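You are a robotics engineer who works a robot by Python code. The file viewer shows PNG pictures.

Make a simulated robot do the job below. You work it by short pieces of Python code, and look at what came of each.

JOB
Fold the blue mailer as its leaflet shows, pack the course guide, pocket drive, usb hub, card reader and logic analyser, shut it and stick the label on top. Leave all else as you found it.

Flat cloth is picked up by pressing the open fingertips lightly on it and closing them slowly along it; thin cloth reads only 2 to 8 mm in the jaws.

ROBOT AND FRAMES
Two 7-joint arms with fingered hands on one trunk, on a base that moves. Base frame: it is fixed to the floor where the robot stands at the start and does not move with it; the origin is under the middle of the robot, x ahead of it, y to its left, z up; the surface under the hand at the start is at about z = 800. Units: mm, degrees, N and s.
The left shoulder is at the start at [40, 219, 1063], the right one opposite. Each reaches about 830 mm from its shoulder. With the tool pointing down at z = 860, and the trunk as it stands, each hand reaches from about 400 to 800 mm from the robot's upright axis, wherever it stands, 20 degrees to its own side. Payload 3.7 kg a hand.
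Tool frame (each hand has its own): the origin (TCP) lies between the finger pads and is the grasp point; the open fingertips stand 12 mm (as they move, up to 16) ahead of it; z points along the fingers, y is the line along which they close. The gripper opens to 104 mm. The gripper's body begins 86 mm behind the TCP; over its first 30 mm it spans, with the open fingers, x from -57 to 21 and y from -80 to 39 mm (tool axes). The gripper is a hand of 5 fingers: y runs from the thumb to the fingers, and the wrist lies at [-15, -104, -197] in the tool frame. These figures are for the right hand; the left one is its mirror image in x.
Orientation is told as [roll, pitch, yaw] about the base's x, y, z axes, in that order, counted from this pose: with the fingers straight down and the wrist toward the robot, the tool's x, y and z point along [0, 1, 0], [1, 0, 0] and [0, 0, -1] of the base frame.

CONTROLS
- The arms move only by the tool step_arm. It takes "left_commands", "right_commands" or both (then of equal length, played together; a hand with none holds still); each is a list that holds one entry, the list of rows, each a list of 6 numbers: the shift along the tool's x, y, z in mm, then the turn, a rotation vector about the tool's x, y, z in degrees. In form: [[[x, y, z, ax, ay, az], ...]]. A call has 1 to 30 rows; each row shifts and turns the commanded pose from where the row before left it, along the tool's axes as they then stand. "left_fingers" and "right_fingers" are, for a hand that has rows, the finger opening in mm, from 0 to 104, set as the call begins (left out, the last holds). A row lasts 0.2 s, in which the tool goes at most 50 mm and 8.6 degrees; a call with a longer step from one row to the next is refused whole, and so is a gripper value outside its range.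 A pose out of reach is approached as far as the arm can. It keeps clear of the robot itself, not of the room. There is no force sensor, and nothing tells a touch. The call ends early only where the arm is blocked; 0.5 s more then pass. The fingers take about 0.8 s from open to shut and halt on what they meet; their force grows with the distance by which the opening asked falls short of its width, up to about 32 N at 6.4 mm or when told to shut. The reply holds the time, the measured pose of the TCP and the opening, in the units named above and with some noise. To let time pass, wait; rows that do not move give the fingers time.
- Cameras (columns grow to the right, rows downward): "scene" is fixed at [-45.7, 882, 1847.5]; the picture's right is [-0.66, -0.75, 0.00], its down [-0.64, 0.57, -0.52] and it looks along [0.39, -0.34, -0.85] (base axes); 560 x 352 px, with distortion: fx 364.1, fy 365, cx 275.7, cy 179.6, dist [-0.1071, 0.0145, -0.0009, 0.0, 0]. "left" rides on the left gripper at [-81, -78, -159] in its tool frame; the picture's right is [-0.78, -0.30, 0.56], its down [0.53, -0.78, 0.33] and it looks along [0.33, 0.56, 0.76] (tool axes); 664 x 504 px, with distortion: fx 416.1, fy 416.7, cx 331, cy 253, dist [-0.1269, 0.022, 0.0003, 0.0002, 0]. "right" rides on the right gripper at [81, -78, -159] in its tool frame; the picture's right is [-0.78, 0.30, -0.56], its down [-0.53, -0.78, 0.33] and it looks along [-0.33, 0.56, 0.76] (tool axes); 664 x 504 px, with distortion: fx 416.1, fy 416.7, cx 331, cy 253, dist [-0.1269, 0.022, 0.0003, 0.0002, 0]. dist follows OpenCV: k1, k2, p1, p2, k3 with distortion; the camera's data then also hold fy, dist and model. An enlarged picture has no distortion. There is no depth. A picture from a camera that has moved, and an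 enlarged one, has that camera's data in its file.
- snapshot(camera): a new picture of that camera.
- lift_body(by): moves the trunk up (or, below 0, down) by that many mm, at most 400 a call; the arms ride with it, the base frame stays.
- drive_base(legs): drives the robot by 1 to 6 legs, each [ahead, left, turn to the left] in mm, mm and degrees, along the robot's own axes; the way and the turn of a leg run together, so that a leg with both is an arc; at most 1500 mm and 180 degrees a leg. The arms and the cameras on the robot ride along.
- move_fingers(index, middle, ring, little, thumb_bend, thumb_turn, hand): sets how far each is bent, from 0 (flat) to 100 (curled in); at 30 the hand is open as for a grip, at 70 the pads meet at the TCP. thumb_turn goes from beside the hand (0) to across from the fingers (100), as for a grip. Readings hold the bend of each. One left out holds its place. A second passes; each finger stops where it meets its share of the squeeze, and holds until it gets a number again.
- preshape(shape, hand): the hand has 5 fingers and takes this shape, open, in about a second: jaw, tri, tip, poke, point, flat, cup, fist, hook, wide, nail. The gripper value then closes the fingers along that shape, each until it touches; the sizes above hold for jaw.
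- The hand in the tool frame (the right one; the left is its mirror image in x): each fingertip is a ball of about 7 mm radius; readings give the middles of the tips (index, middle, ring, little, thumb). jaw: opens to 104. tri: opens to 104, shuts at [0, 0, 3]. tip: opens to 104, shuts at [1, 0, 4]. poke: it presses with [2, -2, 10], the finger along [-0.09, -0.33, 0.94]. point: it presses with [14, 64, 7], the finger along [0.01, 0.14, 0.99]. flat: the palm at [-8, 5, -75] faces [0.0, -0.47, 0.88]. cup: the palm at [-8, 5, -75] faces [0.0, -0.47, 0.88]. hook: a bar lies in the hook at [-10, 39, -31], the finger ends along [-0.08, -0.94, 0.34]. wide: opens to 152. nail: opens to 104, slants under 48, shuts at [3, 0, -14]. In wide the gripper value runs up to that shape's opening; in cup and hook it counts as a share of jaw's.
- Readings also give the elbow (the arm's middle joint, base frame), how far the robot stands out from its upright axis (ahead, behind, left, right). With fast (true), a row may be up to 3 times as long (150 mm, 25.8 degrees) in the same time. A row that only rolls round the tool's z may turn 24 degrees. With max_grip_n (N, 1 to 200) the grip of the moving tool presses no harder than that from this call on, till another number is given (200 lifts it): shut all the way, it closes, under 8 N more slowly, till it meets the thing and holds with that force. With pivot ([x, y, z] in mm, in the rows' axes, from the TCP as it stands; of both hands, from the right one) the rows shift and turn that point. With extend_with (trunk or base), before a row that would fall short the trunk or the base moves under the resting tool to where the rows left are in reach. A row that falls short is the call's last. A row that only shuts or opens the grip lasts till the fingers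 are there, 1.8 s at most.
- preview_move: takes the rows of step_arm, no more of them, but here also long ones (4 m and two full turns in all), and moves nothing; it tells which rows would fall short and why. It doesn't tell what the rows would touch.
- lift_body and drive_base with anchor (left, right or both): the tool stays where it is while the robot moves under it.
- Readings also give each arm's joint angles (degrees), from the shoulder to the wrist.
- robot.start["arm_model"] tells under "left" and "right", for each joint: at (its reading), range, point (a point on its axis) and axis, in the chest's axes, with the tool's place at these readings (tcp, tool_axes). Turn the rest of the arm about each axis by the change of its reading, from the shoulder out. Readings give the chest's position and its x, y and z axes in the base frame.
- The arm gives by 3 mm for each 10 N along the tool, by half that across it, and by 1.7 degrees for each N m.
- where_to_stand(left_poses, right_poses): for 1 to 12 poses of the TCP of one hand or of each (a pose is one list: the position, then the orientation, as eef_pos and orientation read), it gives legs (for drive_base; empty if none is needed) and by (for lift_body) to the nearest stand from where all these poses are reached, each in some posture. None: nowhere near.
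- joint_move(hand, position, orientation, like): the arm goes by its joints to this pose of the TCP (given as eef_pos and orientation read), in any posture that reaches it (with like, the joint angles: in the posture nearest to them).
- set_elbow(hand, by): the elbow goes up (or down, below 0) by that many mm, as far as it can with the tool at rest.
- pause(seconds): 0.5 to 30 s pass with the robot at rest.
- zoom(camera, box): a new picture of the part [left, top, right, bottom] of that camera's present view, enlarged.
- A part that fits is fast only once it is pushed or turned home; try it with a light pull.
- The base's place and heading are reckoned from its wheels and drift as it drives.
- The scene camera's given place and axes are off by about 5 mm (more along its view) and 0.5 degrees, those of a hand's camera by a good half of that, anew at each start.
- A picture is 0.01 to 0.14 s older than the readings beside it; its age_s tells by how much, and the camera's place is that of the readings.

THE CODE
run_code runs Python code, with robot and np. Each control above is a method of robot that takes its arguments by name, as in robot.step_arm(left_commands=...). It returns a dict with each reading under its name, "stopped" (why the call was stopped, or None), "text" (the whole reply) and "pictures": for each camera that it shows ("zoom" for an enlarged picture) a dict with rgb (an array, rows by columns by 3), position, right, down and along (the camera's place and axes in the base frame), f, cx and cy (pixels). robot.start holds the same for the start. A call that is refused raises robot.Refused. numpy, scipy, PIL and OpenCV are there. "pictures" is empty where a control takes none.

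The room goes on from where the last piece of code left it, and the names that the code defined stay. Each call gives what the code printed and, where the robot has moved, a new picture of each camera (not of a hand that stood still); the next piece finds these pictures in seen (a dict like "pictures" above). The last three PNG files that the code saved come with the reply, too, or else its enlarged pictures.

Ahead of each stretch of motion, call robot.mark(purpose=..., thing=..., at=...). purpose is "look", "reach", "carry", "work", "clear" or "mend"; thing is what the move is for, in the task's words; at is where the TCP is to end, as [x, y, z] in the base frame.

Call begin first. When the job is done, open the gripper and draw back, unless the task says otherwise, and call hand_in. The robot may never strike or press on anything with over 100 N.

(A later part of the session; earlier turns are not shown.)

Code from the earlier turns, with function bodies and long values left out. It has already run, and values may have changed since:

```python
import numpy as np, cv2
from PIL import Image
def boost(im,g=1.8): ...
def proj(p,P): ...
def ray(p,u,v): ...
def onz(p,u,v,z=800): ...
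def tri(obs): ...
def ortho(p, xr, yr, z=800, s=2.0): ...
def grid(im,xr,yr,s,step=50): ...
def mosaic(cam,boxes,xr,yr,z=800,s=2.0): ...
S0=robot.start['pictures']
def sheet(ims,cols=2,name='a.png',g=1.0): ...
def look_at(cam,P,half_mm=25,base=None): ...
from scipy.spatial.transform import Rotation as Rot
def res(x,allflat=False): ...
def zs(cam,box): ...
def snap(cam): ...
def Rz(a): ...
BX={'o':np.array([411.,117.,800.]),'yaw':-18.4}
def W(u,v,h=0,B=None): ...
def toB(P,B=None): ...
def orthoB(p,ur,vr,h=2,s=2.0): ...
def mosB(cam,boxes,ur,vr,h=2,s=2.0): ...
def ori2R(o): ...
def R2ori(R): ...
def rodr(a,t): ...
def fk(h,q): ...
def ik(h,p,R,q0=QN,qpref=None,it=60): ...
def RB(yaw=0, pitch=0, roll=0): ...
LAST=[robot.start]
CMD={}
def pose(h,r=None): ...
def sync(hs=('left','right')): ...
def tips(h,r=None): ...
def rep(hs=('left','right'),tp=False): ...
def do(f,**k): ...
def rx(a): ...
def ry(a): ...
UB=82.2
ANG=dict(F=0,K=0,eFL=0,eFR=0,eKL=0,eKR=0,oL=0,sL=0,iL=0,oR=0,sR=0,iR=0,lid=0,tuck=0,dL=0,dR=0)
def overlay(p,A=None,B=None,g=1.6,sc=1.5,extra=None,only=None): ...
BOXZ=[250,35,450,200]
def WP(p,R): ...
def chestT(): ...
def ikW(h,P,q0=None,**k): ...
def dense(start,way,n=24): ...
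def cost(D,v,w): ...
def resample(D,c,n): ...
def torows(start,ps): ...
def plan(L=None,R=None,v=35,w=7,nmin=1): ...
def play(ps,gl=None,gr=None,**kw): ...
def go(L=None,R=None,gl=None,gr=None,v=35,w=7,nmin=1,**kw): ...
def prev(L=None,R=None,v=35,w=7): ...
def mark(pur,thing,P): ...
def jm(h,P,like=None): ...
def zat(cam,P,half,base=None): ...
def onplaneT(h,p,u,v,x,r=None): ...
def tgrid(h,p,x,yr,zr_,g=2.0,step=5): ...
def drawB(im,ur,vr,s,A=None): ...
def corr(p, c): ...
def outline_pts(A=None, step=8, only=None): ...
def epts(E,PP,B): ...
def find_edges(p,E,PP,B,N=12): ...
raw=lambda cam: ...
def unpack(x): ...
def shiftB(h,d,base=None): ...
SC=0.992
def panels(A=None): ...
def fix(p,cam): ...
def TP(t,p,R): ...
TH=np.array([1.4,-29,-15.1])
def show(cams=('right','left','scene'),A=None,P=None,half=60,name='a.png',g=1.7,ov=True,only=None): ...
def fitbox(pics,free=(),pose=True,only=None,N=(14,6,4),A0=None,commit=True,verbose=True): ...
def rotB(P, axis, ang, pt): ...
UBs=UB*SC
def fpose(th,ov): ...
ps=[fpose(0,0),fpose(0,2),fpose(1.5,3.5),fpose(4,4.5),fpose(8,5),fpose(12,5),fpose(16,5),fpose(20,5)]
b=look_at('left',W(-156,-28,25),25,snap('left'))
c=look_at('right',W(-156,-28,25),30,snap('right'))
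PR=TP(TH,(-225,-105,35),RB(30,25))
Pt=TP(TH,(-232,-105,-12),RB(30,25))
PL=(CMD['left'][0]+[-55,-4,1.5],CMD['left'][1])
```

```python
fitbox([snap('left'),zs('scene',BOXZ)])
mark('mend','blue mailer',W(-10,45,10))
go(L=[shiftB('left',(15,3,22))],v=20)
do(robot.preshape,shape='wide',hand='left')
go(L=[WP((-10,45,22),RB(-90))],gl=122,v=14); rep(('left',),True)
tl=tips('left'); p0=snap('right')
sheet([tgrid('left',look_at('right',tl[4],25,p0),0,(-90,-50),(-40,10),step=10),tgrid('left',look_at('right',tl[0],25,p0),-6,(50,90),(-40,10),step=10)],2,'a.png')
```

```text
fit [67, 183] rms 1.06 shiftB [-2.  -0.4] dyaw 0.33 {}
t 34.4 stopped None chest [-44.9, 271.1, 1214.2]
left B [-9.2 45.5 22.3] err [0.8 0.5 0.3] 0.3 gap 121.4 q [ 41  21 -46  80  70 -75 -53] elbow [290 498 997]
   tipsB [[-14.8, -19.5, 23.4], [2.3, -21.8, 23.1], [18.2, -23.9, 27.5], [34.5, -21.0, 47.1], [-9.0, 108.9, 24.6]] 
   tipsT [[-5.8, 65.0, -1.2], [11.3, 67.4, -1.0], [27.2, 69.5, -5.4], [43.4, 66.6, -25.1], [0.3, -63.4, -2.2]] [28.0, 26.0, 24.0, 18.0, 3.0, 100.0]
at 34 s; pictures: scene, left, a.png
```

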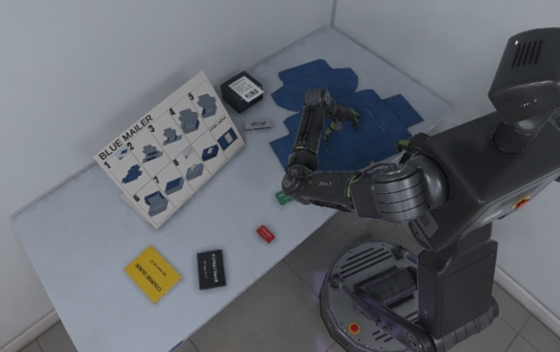

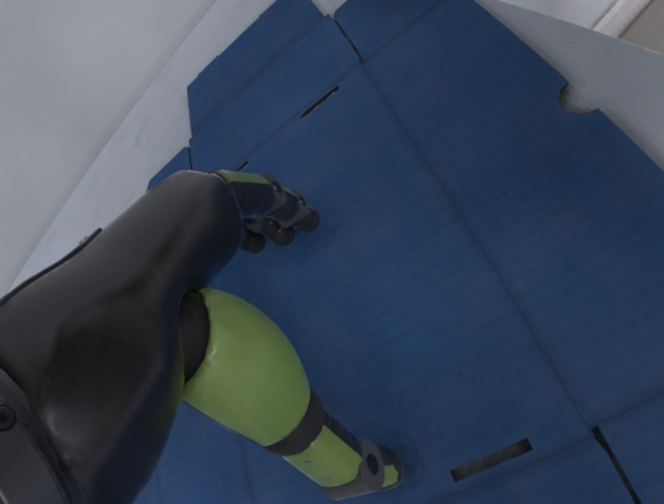

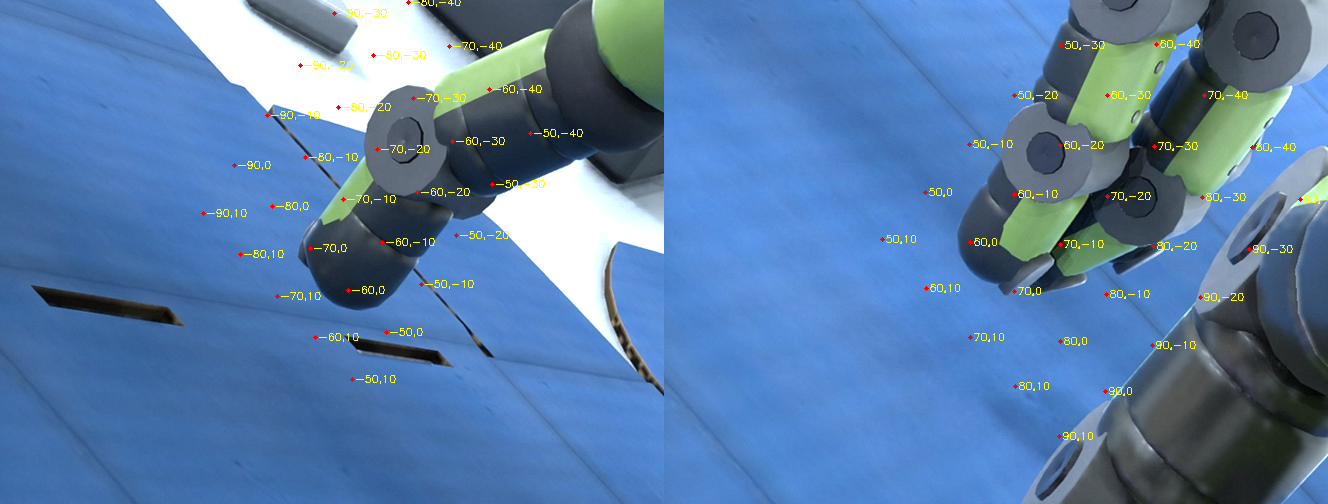

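```python
sync(('left',))
PL0=shiftB('left',(0,0,-17.5)); PL=(PL0[0]+[-55,-4,0],PL0[1])
mark('carry','blue mailer',PL)
go(L=[PL0],v=8); rep(('left',),True)
go(L=[PL],v=12); rep(('left',),True)
BX['o']=BX['o']+[-45,-4,0]
fitbox([snap('left'),snap('right'),zs('scene',BOXZ)],N=(25,14,8,5,4)); show()
```

```text
t 35.3 stopped None chest [-45.1, 271.3, 1214.3]
left B [-8.8 46.1  7.1] err [0.4 0.5 2.3] 0.2 gap 122.4 q [ 40  20 -46  78  70 -73 -55] elbow [283 496 992]
   tipsB [[-15.0, -21.0, 9.5], [2.6, -22.0, 9.0], [18.6, -23.3, 12.6], [34.8, -20.4, 32.2], [-8.4, 114.4, 11.7]] 
   tipsT [[-6.4, 67.1, -2.3], [11.2, 68.1, -1.8], [27.2, 69.5, -5.4], [43.4, 66.6, -25.1], [0.6, -68.3, -4.7]] [25.0, 25.0, 24.0, 18.0, 0.0, 99.0]
t 36.7 stopped None chest [-45.4, 271.4, 1214.3]
left B [-60.3  24.7   6.6] err [ 0.5 -1.3  1.8] 0.4 gap 121.8 q [ 34  22 -48  91  66 -72 -46] elbow [260 516 975]
   tipsB [[-66.2, -42.4, 9.1], [-48.7, -43.6, 7.9], [-32.6, -44.6, 12.2], [-16.4, -41.5, 31.9], [-60.1, 93.0, 11.1]] 
   tipsT [[-6.4, 67.1, -2.3], [11.1, 68.4, -1.1], [27.2, 69.5, -5.4], [43.4, 66.6, -25.1], [0.6, -68.3, -4.7]] [25.0, 25.0, 24.0, 18.0, 0.0, 99.0]
fit [67, 78, 184] rms 1.07 shiftB [44. 17.] dyaw -0.15 {}
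at 37 s; pictures: scene, left, a.png
```

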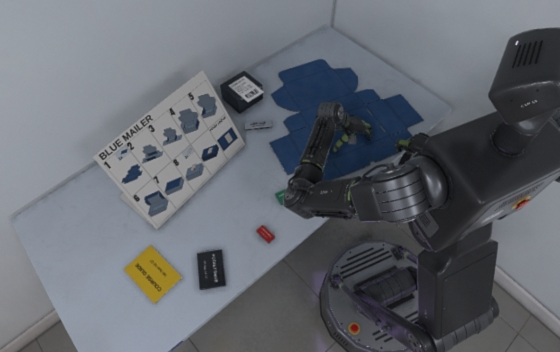

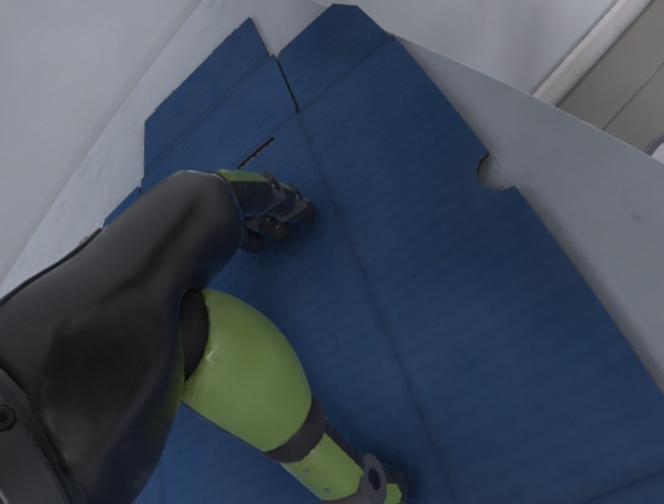

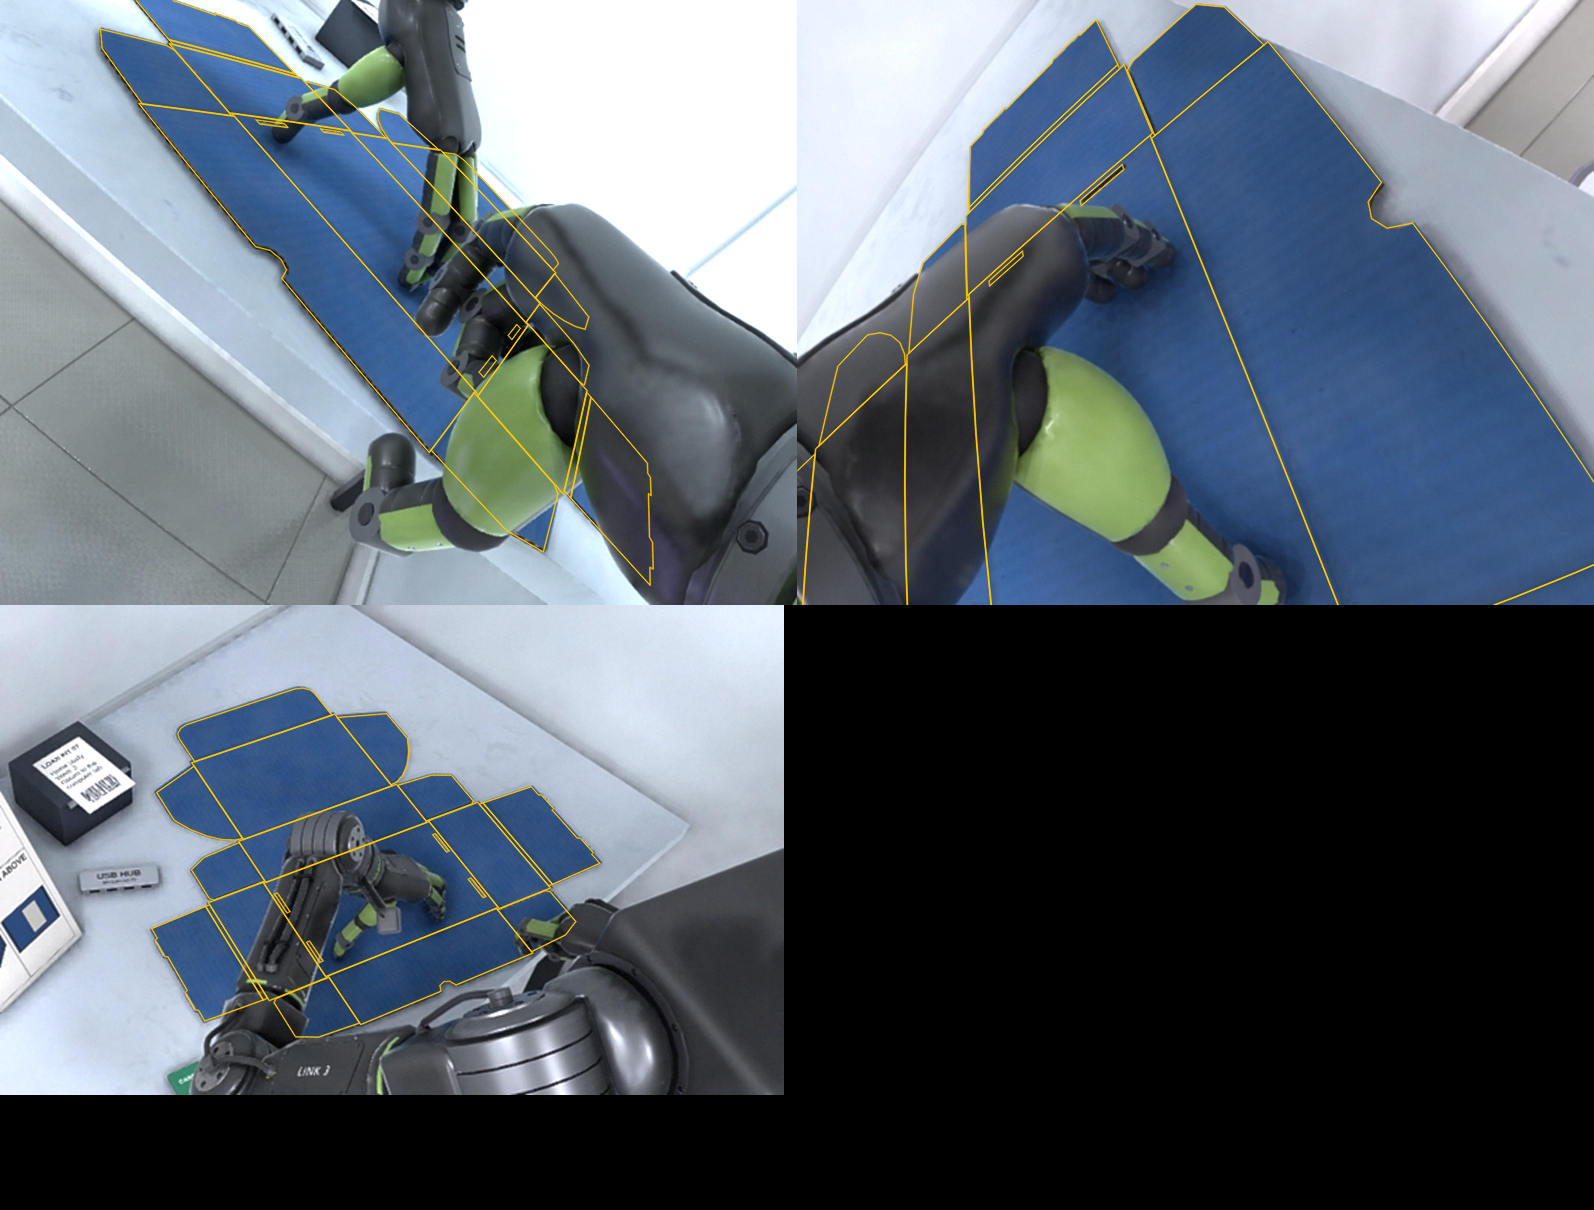

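```python
def track(h,way,v=25,w=6,show=True):
    q=np.array(LAST[0][h+'_joint angles'],float); D=dense(CMD[h],way); c=cost(D,v,w); out=[]
    for P in resample(D,c,max(1,int(np.ceil(c[-1])))):
        q,e,pts=ikW(h,P,q,it=12); out.append((q,e,pts))
    if show:
        print(h,'max err',round(max(o[1] for o in out),1),'end q',out[-1][0].round().astype(int).tolist(),'elbow',out[-1][2][3].round().tolist(),'min y elbow/wrist',round(min(o[2][3][1] for o in out)),round(min(o[2][5][1] for o in out)),'min z elbow',round(min(o[2][3][2] for o in out)))
    return out
p=snap('scene')
print('baseboard',onz(p,520,300,0).round(),onz(p,559,333,0).round())
z=zs('scene',[470,250,560,345]); Image.fromarray(boost(z['rgb'],2)).save('a.png')
IX=np.array([2.5,27.7,-14.0])
Pa=TP(IX,(95,-222,45),RB(15,-8)); Pb=TP(IX,(92,-222,8),RB(15,-8))
track('right',[shiftB('right',(60,-20,30)),Pa,Pb]); prev(R=[shiftB('right',(60,-20,30)),Pa,Pb])
pr=snap('right'); 
o=S0['right']; print('wall corner at table level',onz(o,462,168,800).round())
```

```text
baseboard [-581. -319.    0.] [-823. -323.    0.]
right max err 0.0 end q [47, 38, -58, 78, 49, -58, 18] elbow [52.0, -186.0, 1043.0] min y elbow/wrist -209 -133 min z elbow 996
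PREVIEW 10 every row is in reach
right fingertips at the last pose, as now bent (base frame): [[443.0, -118.0, 810.0], [416.0, -128.0, 847.0], [414.0, -144.0, 856.0], [413.0, -155.0, 862.0], [387.0, -117.0, 819.0]]
wall corner at table level [ 921. -201.  800.]
at 37 s; pictures: scene, a.png
```

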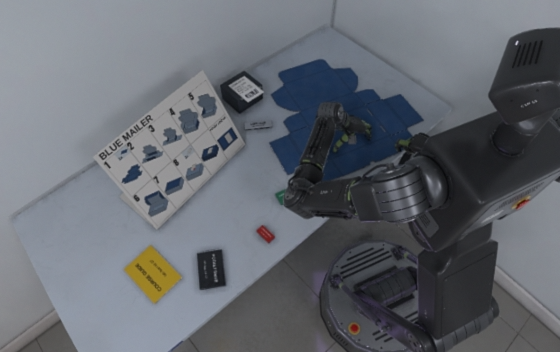

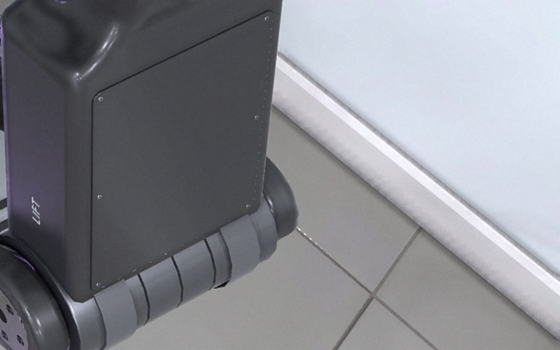

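```python
Pa=TP(IX,(94,-225,40),RB(10,-6)); Pb=TP(IX,(92,-225,7.6),RB(10,-6)); Pc=TP(IX,(18,-222,7.6),RB(4,-6))
mark('mend','blue mailer',Pc)
go(L=[shiftB('left',(0,0,15)),WP((-25,62,24),RB(-96))],R=[shiftB('right',(60,-20,30)),Pa],v=40,w=7)
go(R=[Pb],v=12); rep(('right',),True)
go(R=[Pc],v=12); rep(('right',),True)
BX['o']=W(-21,15); BX['yaw']-=9
fitbox([zs('scene',BOXZ)],N=(40,25,14,8,5,4)); fitbox([snap('left'),snap('right'),zs('scene',BOXZ)]); show(); print(BX)
```

```text
t 41.0 stopped None chest [-42.9, 272.1, 1215.7]
right B [  62.9 -233.3   -4. ] err [-0.9 -0.8 -0.6] 0.4 gap 41.8 q [ 40  36 -49  81  41 -60  23] elbow [  42 -172 1026]
   tipsB [[91.2, -225.9, 6.9], [65.5, -241.5, 43.3], [66.2, -258.9, 52.4], [67.6, -269.1, 58.2], [35.8, -237.6, 14.7]] 
   tipsT [[2.5, 27.7, -14.0], [-8.4, -4.1, -47.1], [-25.7, -7.3, -56.0], [-36.0, -8.3, -61.7], [0.4, -29.4, -15.6]] [63.0, 93.0, 95.0, 96.0, 42.0, 100.0]
t 42.9 stopped None chest [-44.3, 270.5, 1214.0]
right B [ -11.  -225.5   -3.2] err [-0.2  1.   0.2] 0.4 gap 42.3 q [ 30  44 -47 101  31 -66  39] elbow [ -21 -189 1012]
   tipsB [[17.8, -221.2, 7.8], [-9.5, -234.1, 44.0], [-10.6, -251.6, 53.1], [-10.4, -261.9, 58.8], [-38.6, -227.0, 15.4]] 
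   tipsT [[2.5, 27.7, -14.0], [-8.4, -4.1, -47.1], [-25.7, -7.3, -56.0], [-36.0, -8.3, -61.7], [0.4, -29.4, -15.6]] [63.0, 93.0, 95.0, 96.0, 42.0, 100.0]
fit [157] rms 1.0 shiftB [-4.3 -4.5] dyaw 0.05 {}
fit [29, 35, 158] rms 1.15 shiftB [-1.8  0.9] dyaw 0.05 {}
{'o': array([396.85774271, 140.61333279, 801.7       ]), 'yaw': np.float64(-25.624023119020443)}
at 43 s; pictures: scene, right, left, a.png
```

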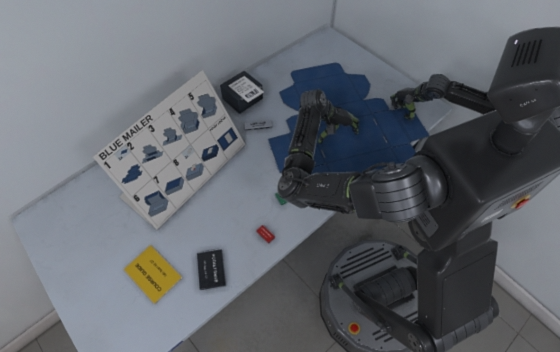

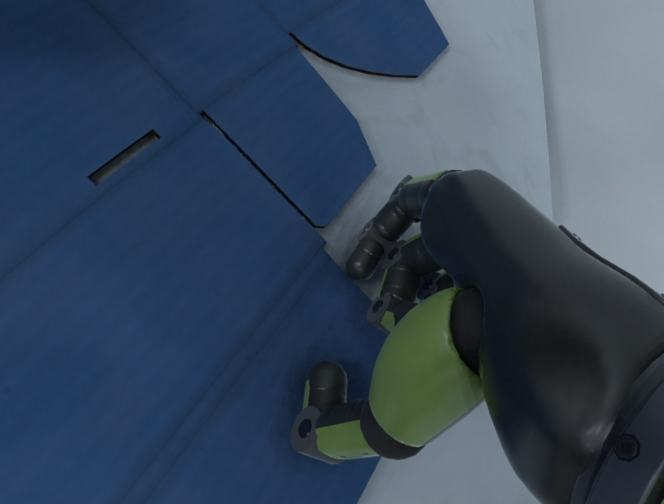

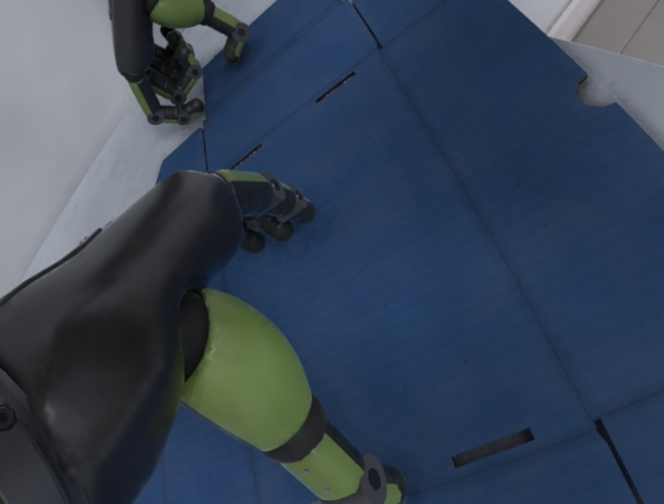

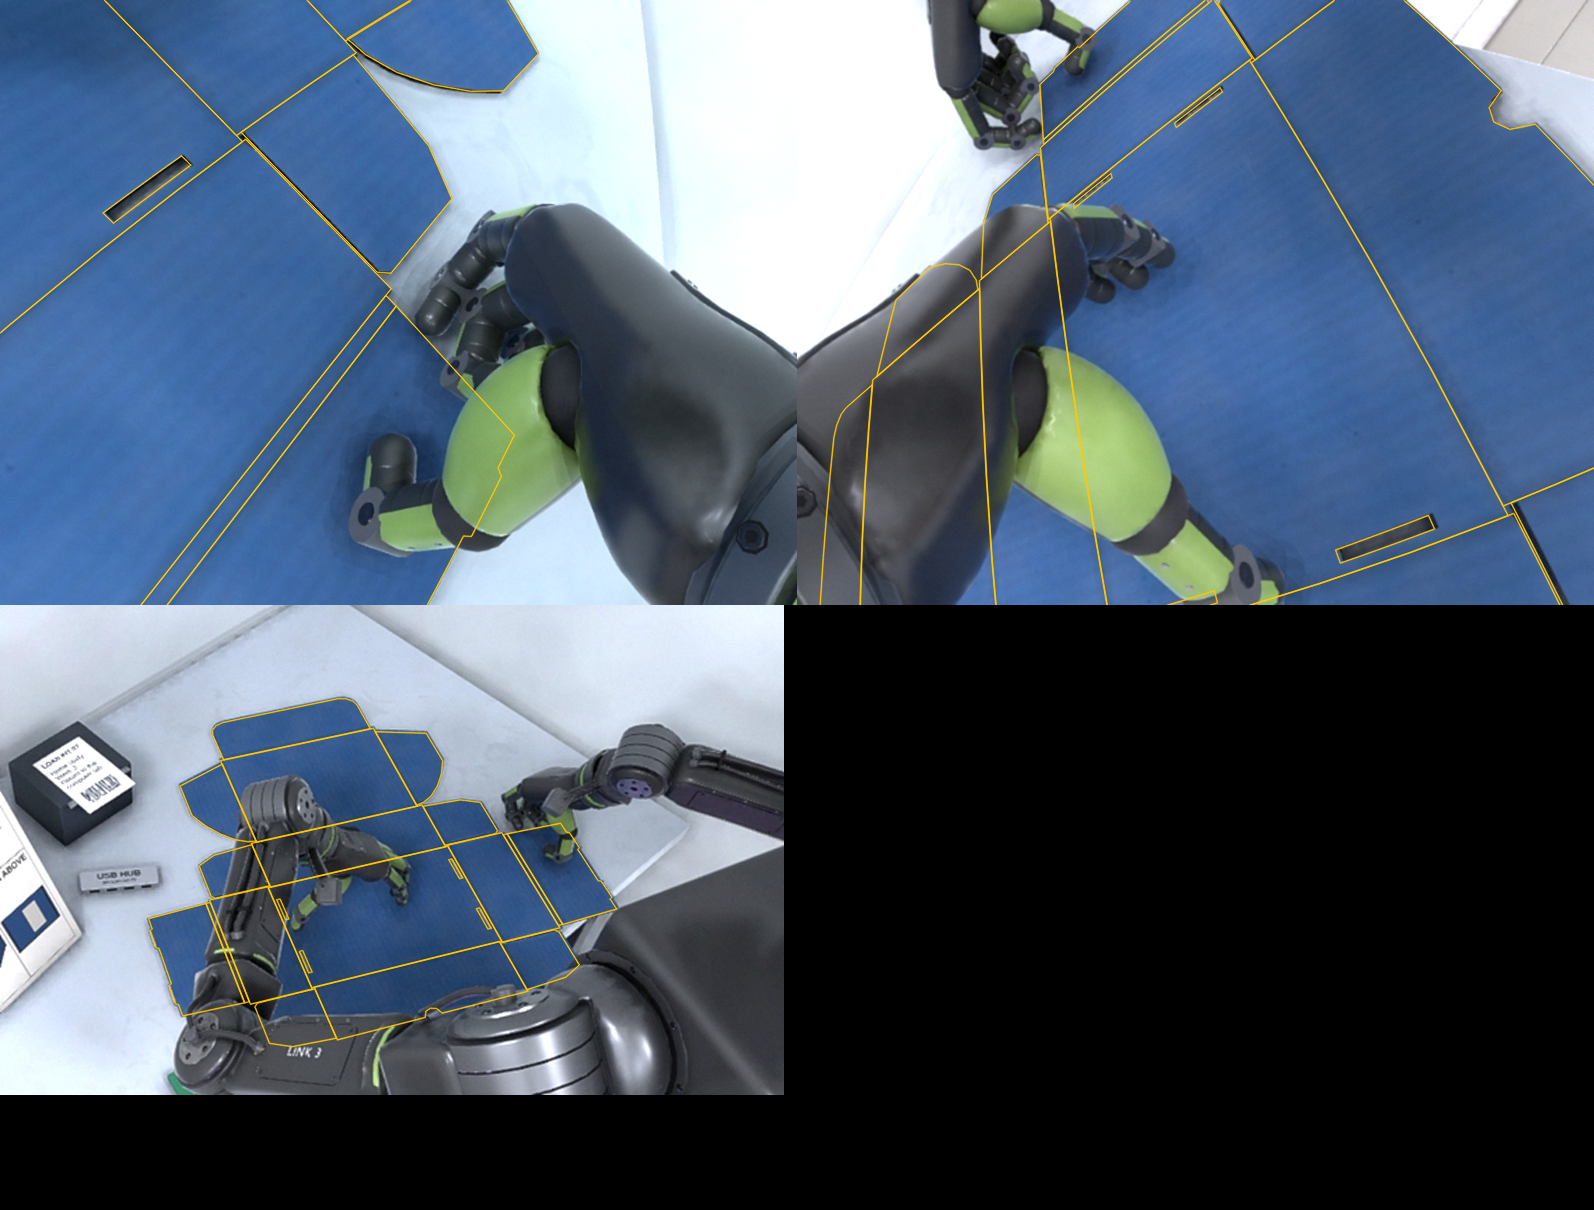

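```python
print(toB(CMD['left'][0]),toB(CMD['right'][0]))
PLh=WP((-2,42,22),RB(-86)); PLp=WP((-2,42,5.5),RB(-86))
w1=shiftB('right',(0,0,35)); w2=TP(TH,(-150,-150,45),RB(25,18)); w3=TP(TH,(-184,-125,25),RB(30,25)); w4=TP(TH,(-182,-124,-11),RB(30,25)); w5=TP(TH,(-153,-111,-10.5),RB(30,25))
def fw(th,r=66,v=-105,off=8.3):
    t=np.radians(th); f=min(th/110,1)
    return TP(TH,(-UBs-r*np.cos(t)-off*np.sin(t),v,1.1+r*np.sin(t)-off*np.cos(t)),RB(30-12*f,25-33*f))
arc=[fw(0,71,-111),fw(8,70,-110),fw(16,68,-108)]+[fw(a) for a in range(24,109,7)]
track('right',[w1,w2,w3,w4,w5]+arc); prev(R=[w1,w2,w3,w4,w5]+arc)
mark('reach','blue mailer front wall',w5)
go(L=[PLh],R=[w1,w2,w3],v=40,w=7); go(L=[PLp],R=[w4,w5],v=16); rep(tp=True)
show(P=W(-150,-105,0),half=50)
```

```text
[-5.12117796 49.44251855 24.        ] [  53.60313413 -233.39398137   -3.4278681 ]
right max err 0.0 end q [31, 27, -53, 118, 20, -91, 49] elbow [32.0, -125.0, 970.0] min y elbow/wrist -206 -89 min z elbow 943
PREVIEW 15 every row is in reach
right fingertips at the last pose, as now bent (base frame): [[345.0, 70.0, 860.0], [316.0, 63.0, 896.0], [313.0, 47.0, 906.0], [311.0, 36.0, 912.0], [289.0, 77.0, 868.0]]
t 47.1 stopped None chest [-44.6, 273.2, 1214.4]
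left B [-1.  43.8  6.3] err [1.  1.8 0.8] 0.2 gap 121.6 q [ 39  22 -46  80  73 -75 -60] elbow [283 507 992]
   tipsB [[-2.7, -23.6, 8.7], [14.9, -23.7, 7.6], [31.0, -23.6, 11.9], [46.9, -19.6, 31.7], [-5.2, 111.9, 10.9]] 
   tipsT [[-6.4, 67.1, -2.3], [11.1, 68.4, -1.1], [27.2, 69.5, -5.4], [43.4, 66.6, -25.1], [0.6, -68.3, -4.7]] [25.0, 25.0, 24.0, 18.0, 0.0, 99.0]
right B [-124.5  -95.3  -12.4] err [-0.5  0.6 -0.5] 0.4 gap 42.4 q [ -2  40 -59 124 -37 -48  66] elbow [-137 -125  961]
   tipsB [[-108.9, -83.6, 11.9], [-140.5, -114.4, 28.7], [-137.6, -132.7, 35.3], [-135.3, -143.3, 40.1], [-153.5, -111.5, -10.5]] 
   tipsT [[2.5, 27.7, -14.0], [-8.4, -4.1, -47.1], [-25.7, -7.3, -56.0], [-36.0, -8.3, -61.7], [0.4, -29.4, -15.6]] [63.0, 93.0, 95.0, 96.0, 42.0, 100.0]
at 47 s; pictures: scene, right, left, a.png
```

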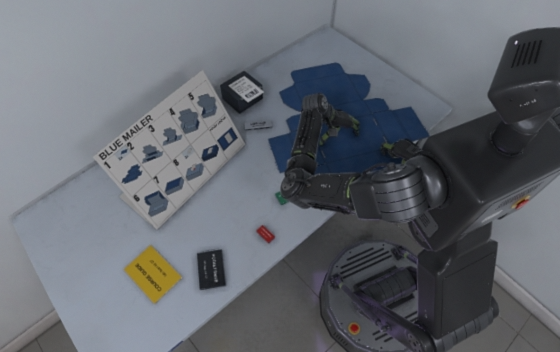

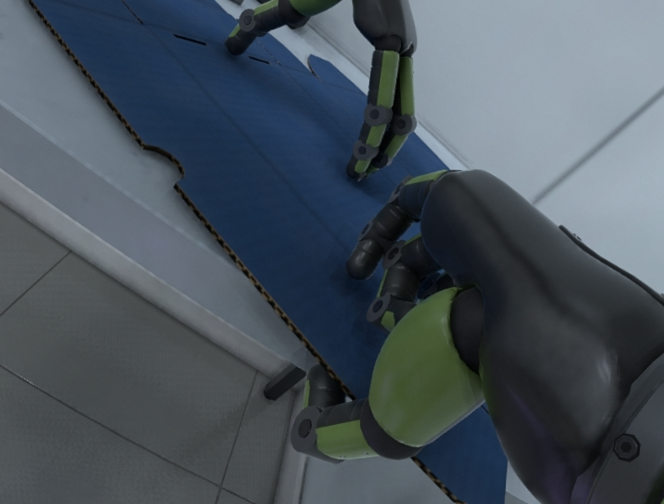

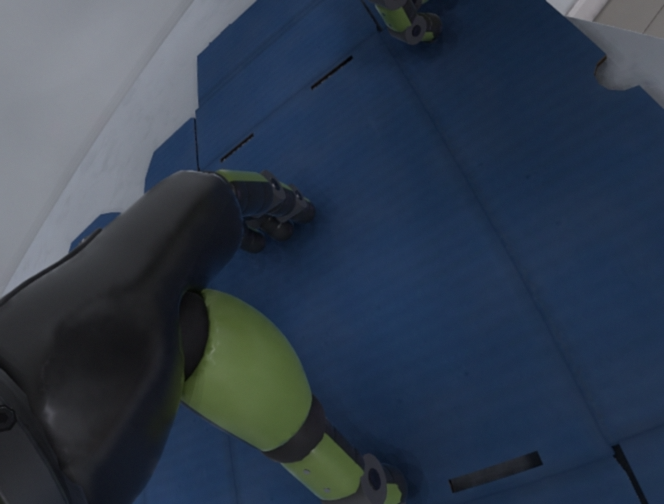

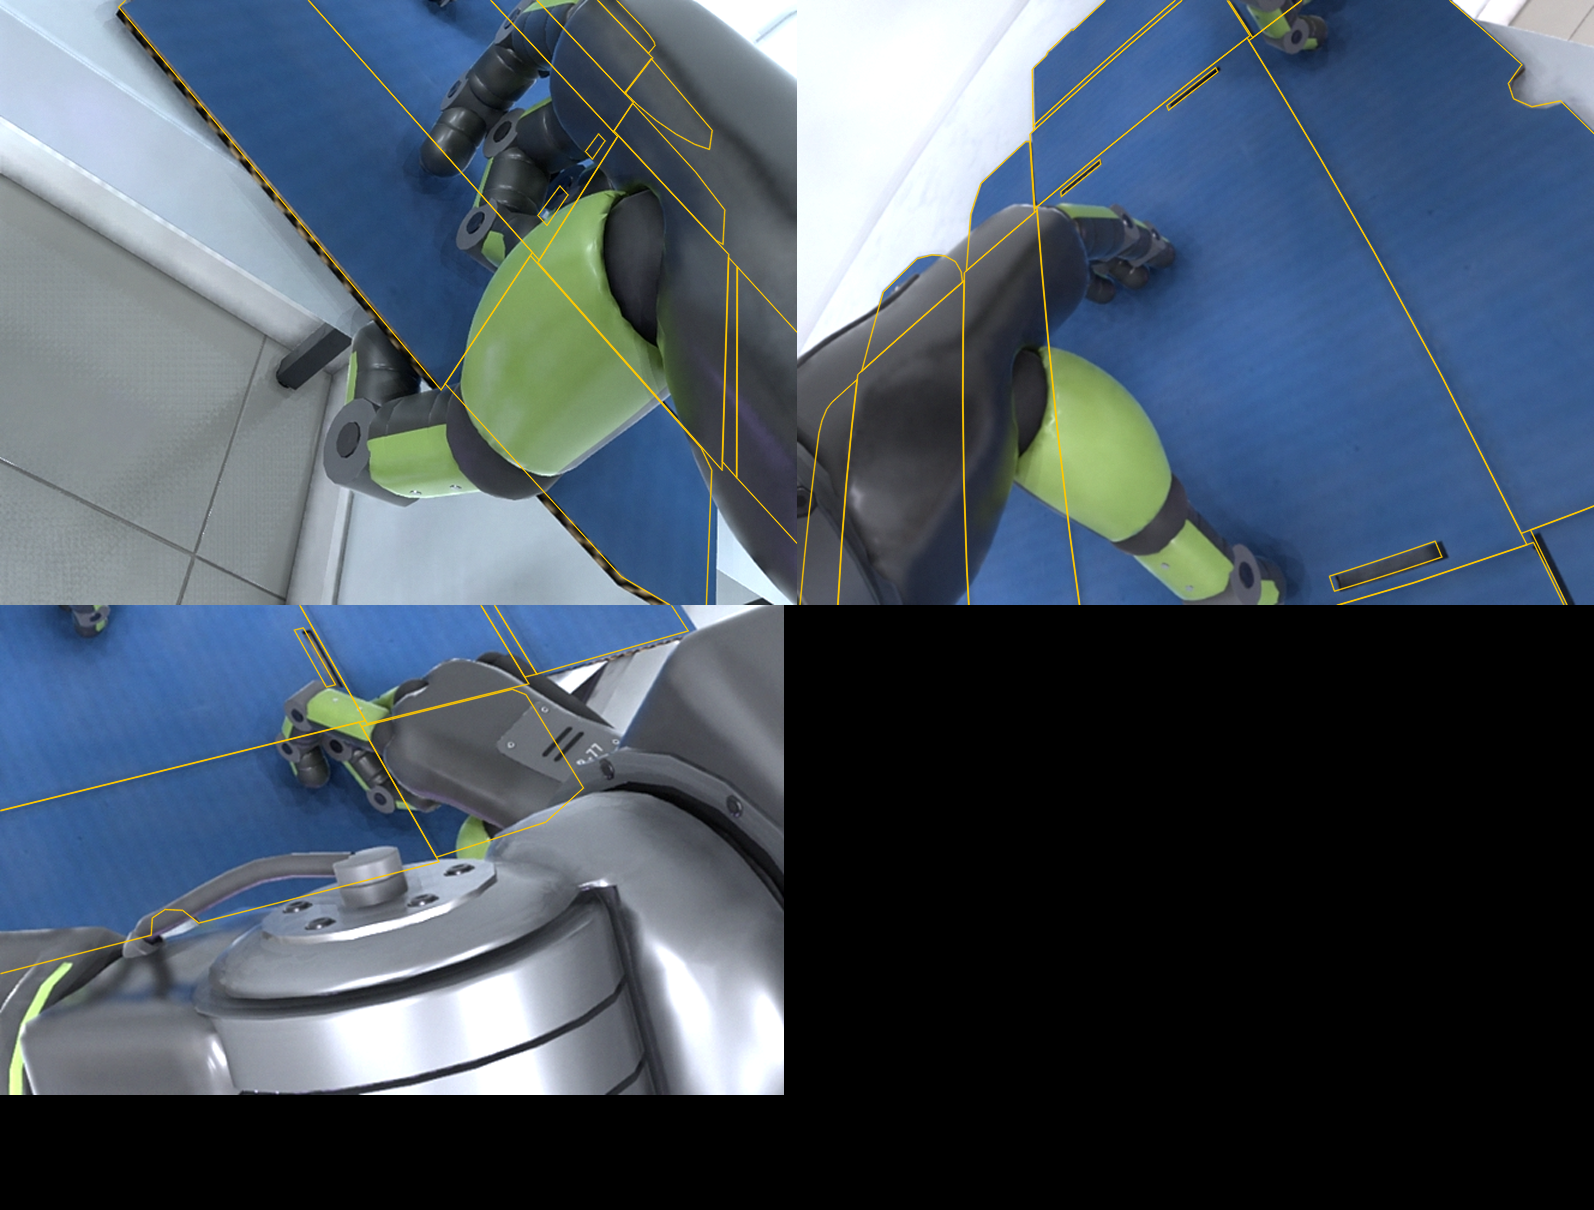

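```python
mark('work','blue mailer front wall',fw(108))
go(L=[shiftB('left',(0,0,-2.5))],R=[fw(0,71,-111),fw(8,70,-110)],v=6)
go(R=[fw(16,68,-108)]+[fw(a) for a in range(24,53,7)],v=10,w=4); rep(tp=True)
ANG['F']=52; show()
```

```text
t 49.4 stopped None chest [-45.9, 272.8, 1214.6]
left B [ 0.8 41.6 11.1] err [ 2.8 -0.4  8.1] 1.2 gap 122.1 q [ 40  22 -46  80  73 -75 -60] elbow [284 504 995]
   tipsB [[-0.3, -25.7, 14.1], [17.7, -25.2, 12.8], [33.3, -25.4, 17.7], [49.0, -21.0, 37.6], [-4.6, 110.0, 13.5]] 
   tipsT [[-6.4, 67.1, -2.3], [11.6, 68.0, -0.7], [27.2, 69.5, -5.4], [43.4, 66.6, -25.1], [0.0, -68.5, -3.2]] [25.0, 25.0, 24.0, 18.0, 0.0, 99.0]
right B [-102.4  -92.4   36.1] err [-2.6  1.1 -1.7] 0.1 gap 42.7 q [ 13  34 -58 131  -6 -76  51] elbow [ -62 -126  954]
   tipsB [[-80.6, -79.7, 54.4], [-109.5, -104.8, 81.9], [-106.6, -122.5, 90.2], [-104.0, -132.7, 95.6], [-131.3, -105.0, 46.7]] 
   tipsT [[2.5, 27.7, -14.0], [-8.4, -4.1, -47.1], [-25.7, -7.3, -56.0], [-36.0, -8.3, -61.7], [0.4, -29.4, -15.6]] [63.0, 93.0, 95.0, 96.0, 42.0, 100.0]
at 49 s; pictures: scene, right, left, a.png
```

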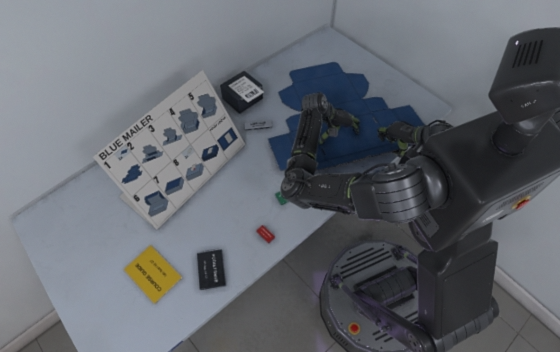

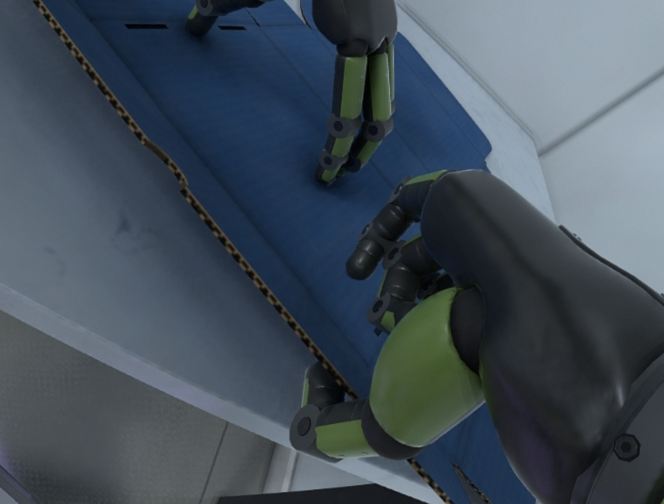

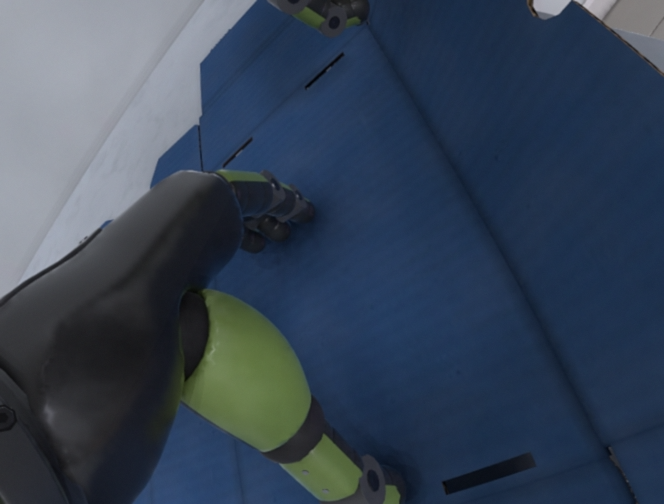

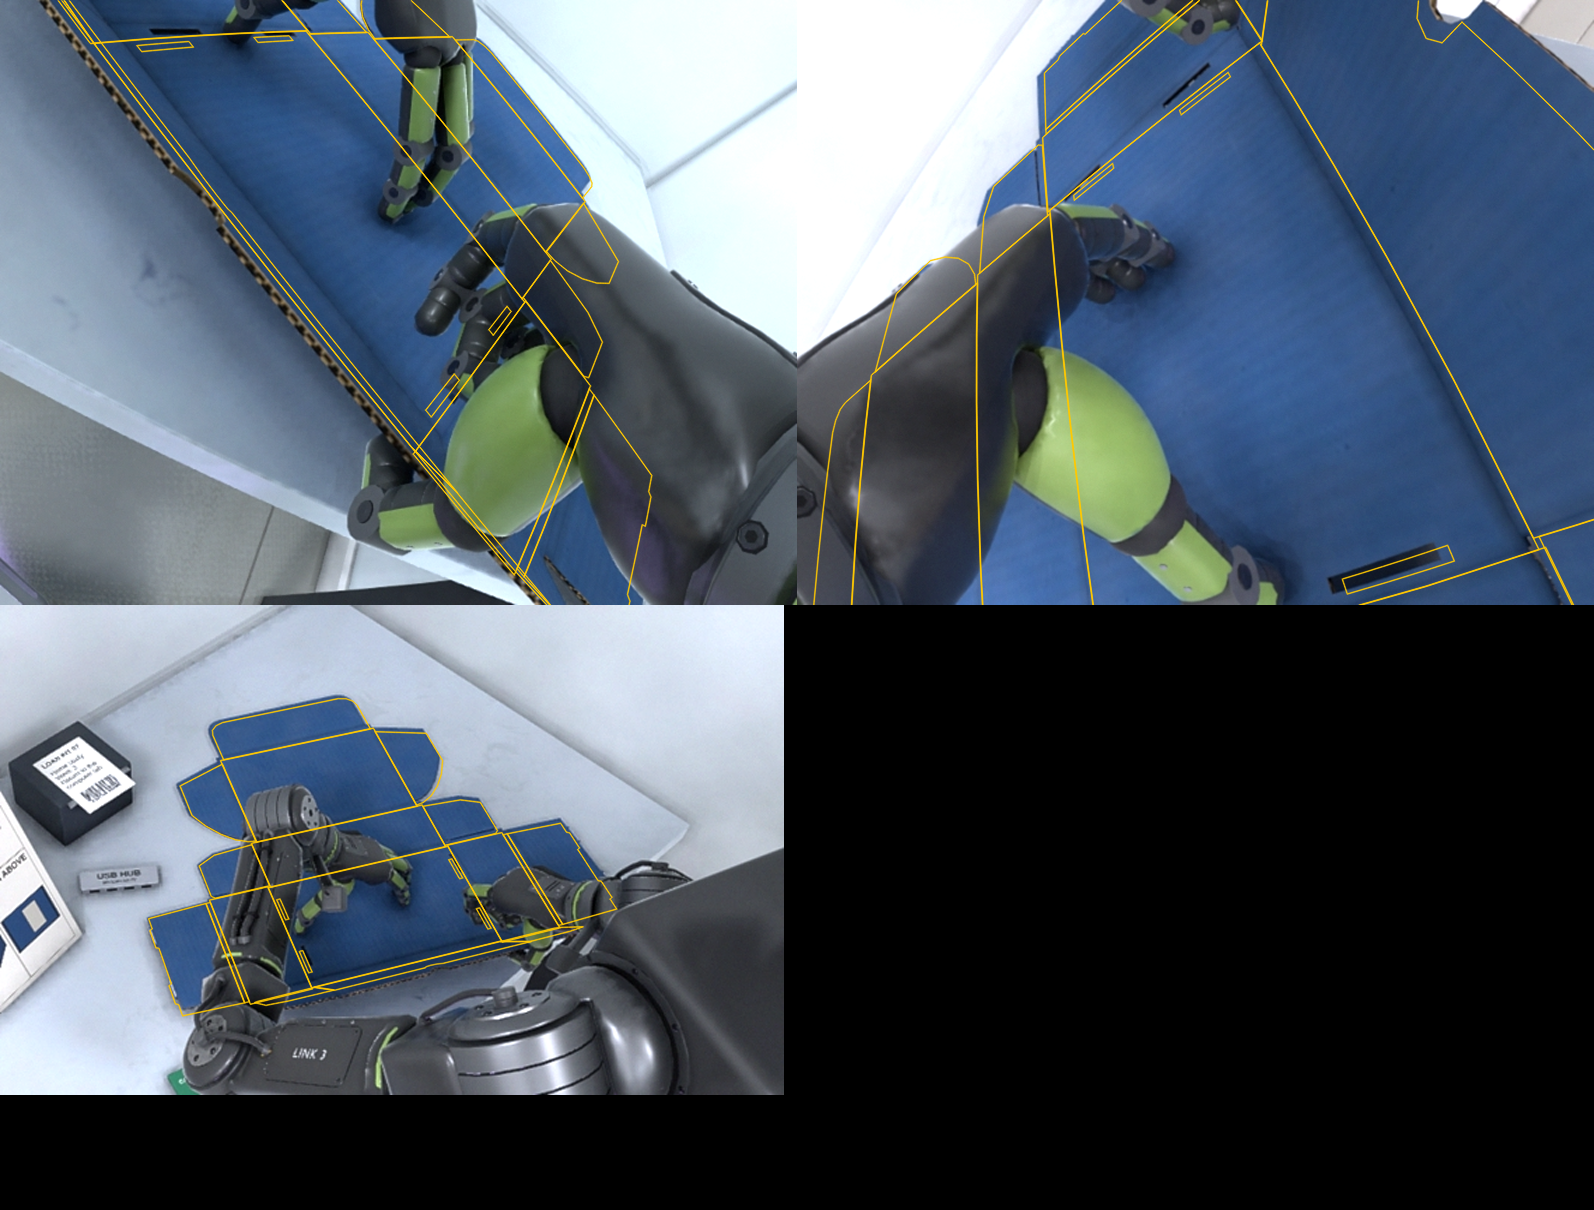

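```python
go(L=[shiftB('left',(0,0,-3.5))],R=[fw(59,68,-98),fw(66,68,-90),fw(73,68,-82),fw(80,68,-76),fw(87,68,-72),fw(94,68,-70)],v=10,w=4); rep(tp=True)
ANG['F']=90; fitbox([snap('left'),snap('right'),zs('scene',BOXZ)],free=('F',),only=['iL','iR','eKL','eKR','dL','dR','tuck']); show()
```

```text
t 51.2 stopped None chest [-44.9, 272.7, 1215.4]
left B [ 0.4 42.5  5.8] err [2.4 0.5 6.3] 1.4 gap 122.0 q [ 39  22 -46  79  73 -74 -60] elbow [286 506 992]
   tipsB [[-0.9, -24.8, 9.3], [15.2, -25.4, 8.6], [32.8, -24.5, 12.9], [48.4, -20.0, 32.7], [-7.3, 110.1, 8.0]] 
   tipsT [[-6.4, 67.1, -2.3], [9.6, 68.9, -1.4], [27.2, 69.5, -5.4], [43.4, 66.6, -25.1], [-2.4, -67.9, -3.5]] [25.0, 25.0, 24.0, 18.0, 0.0, 98.0]
right B [-60.9 -59.6  52.7] err [-2.7  2.2 -0.1] 0.2 gap 42.8 q [ 25  20 -52 120  10 -93  46] elbow [ 24 -80 948]
   tipsB [[-35.0, -47.6, 65.2], [-59.5, -68.1, 99.9], [-56.2, -85.3, 109.0], [-53.4, -95.3, 114.7], [-87.7, -66.9, 68.9]] 
   tipsT [[2.5, 27.7, -14.0], [-8.4, -4.1, -47.1], [-25.7, -7.3, -56.0], [-36.0, -8.3, -61.7], [2.2, -28.5, -14.7]] [63.0, 93.0, 95.0, 96.0, 42.0, 100.0]
fit [13, 33, 136] rms 0.77 shiftB [ 5.  -0.4] dyaw 0.61 {'F': np.float64(90.0)}
at 51 s; pictures: scene, right, left, a.png
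```

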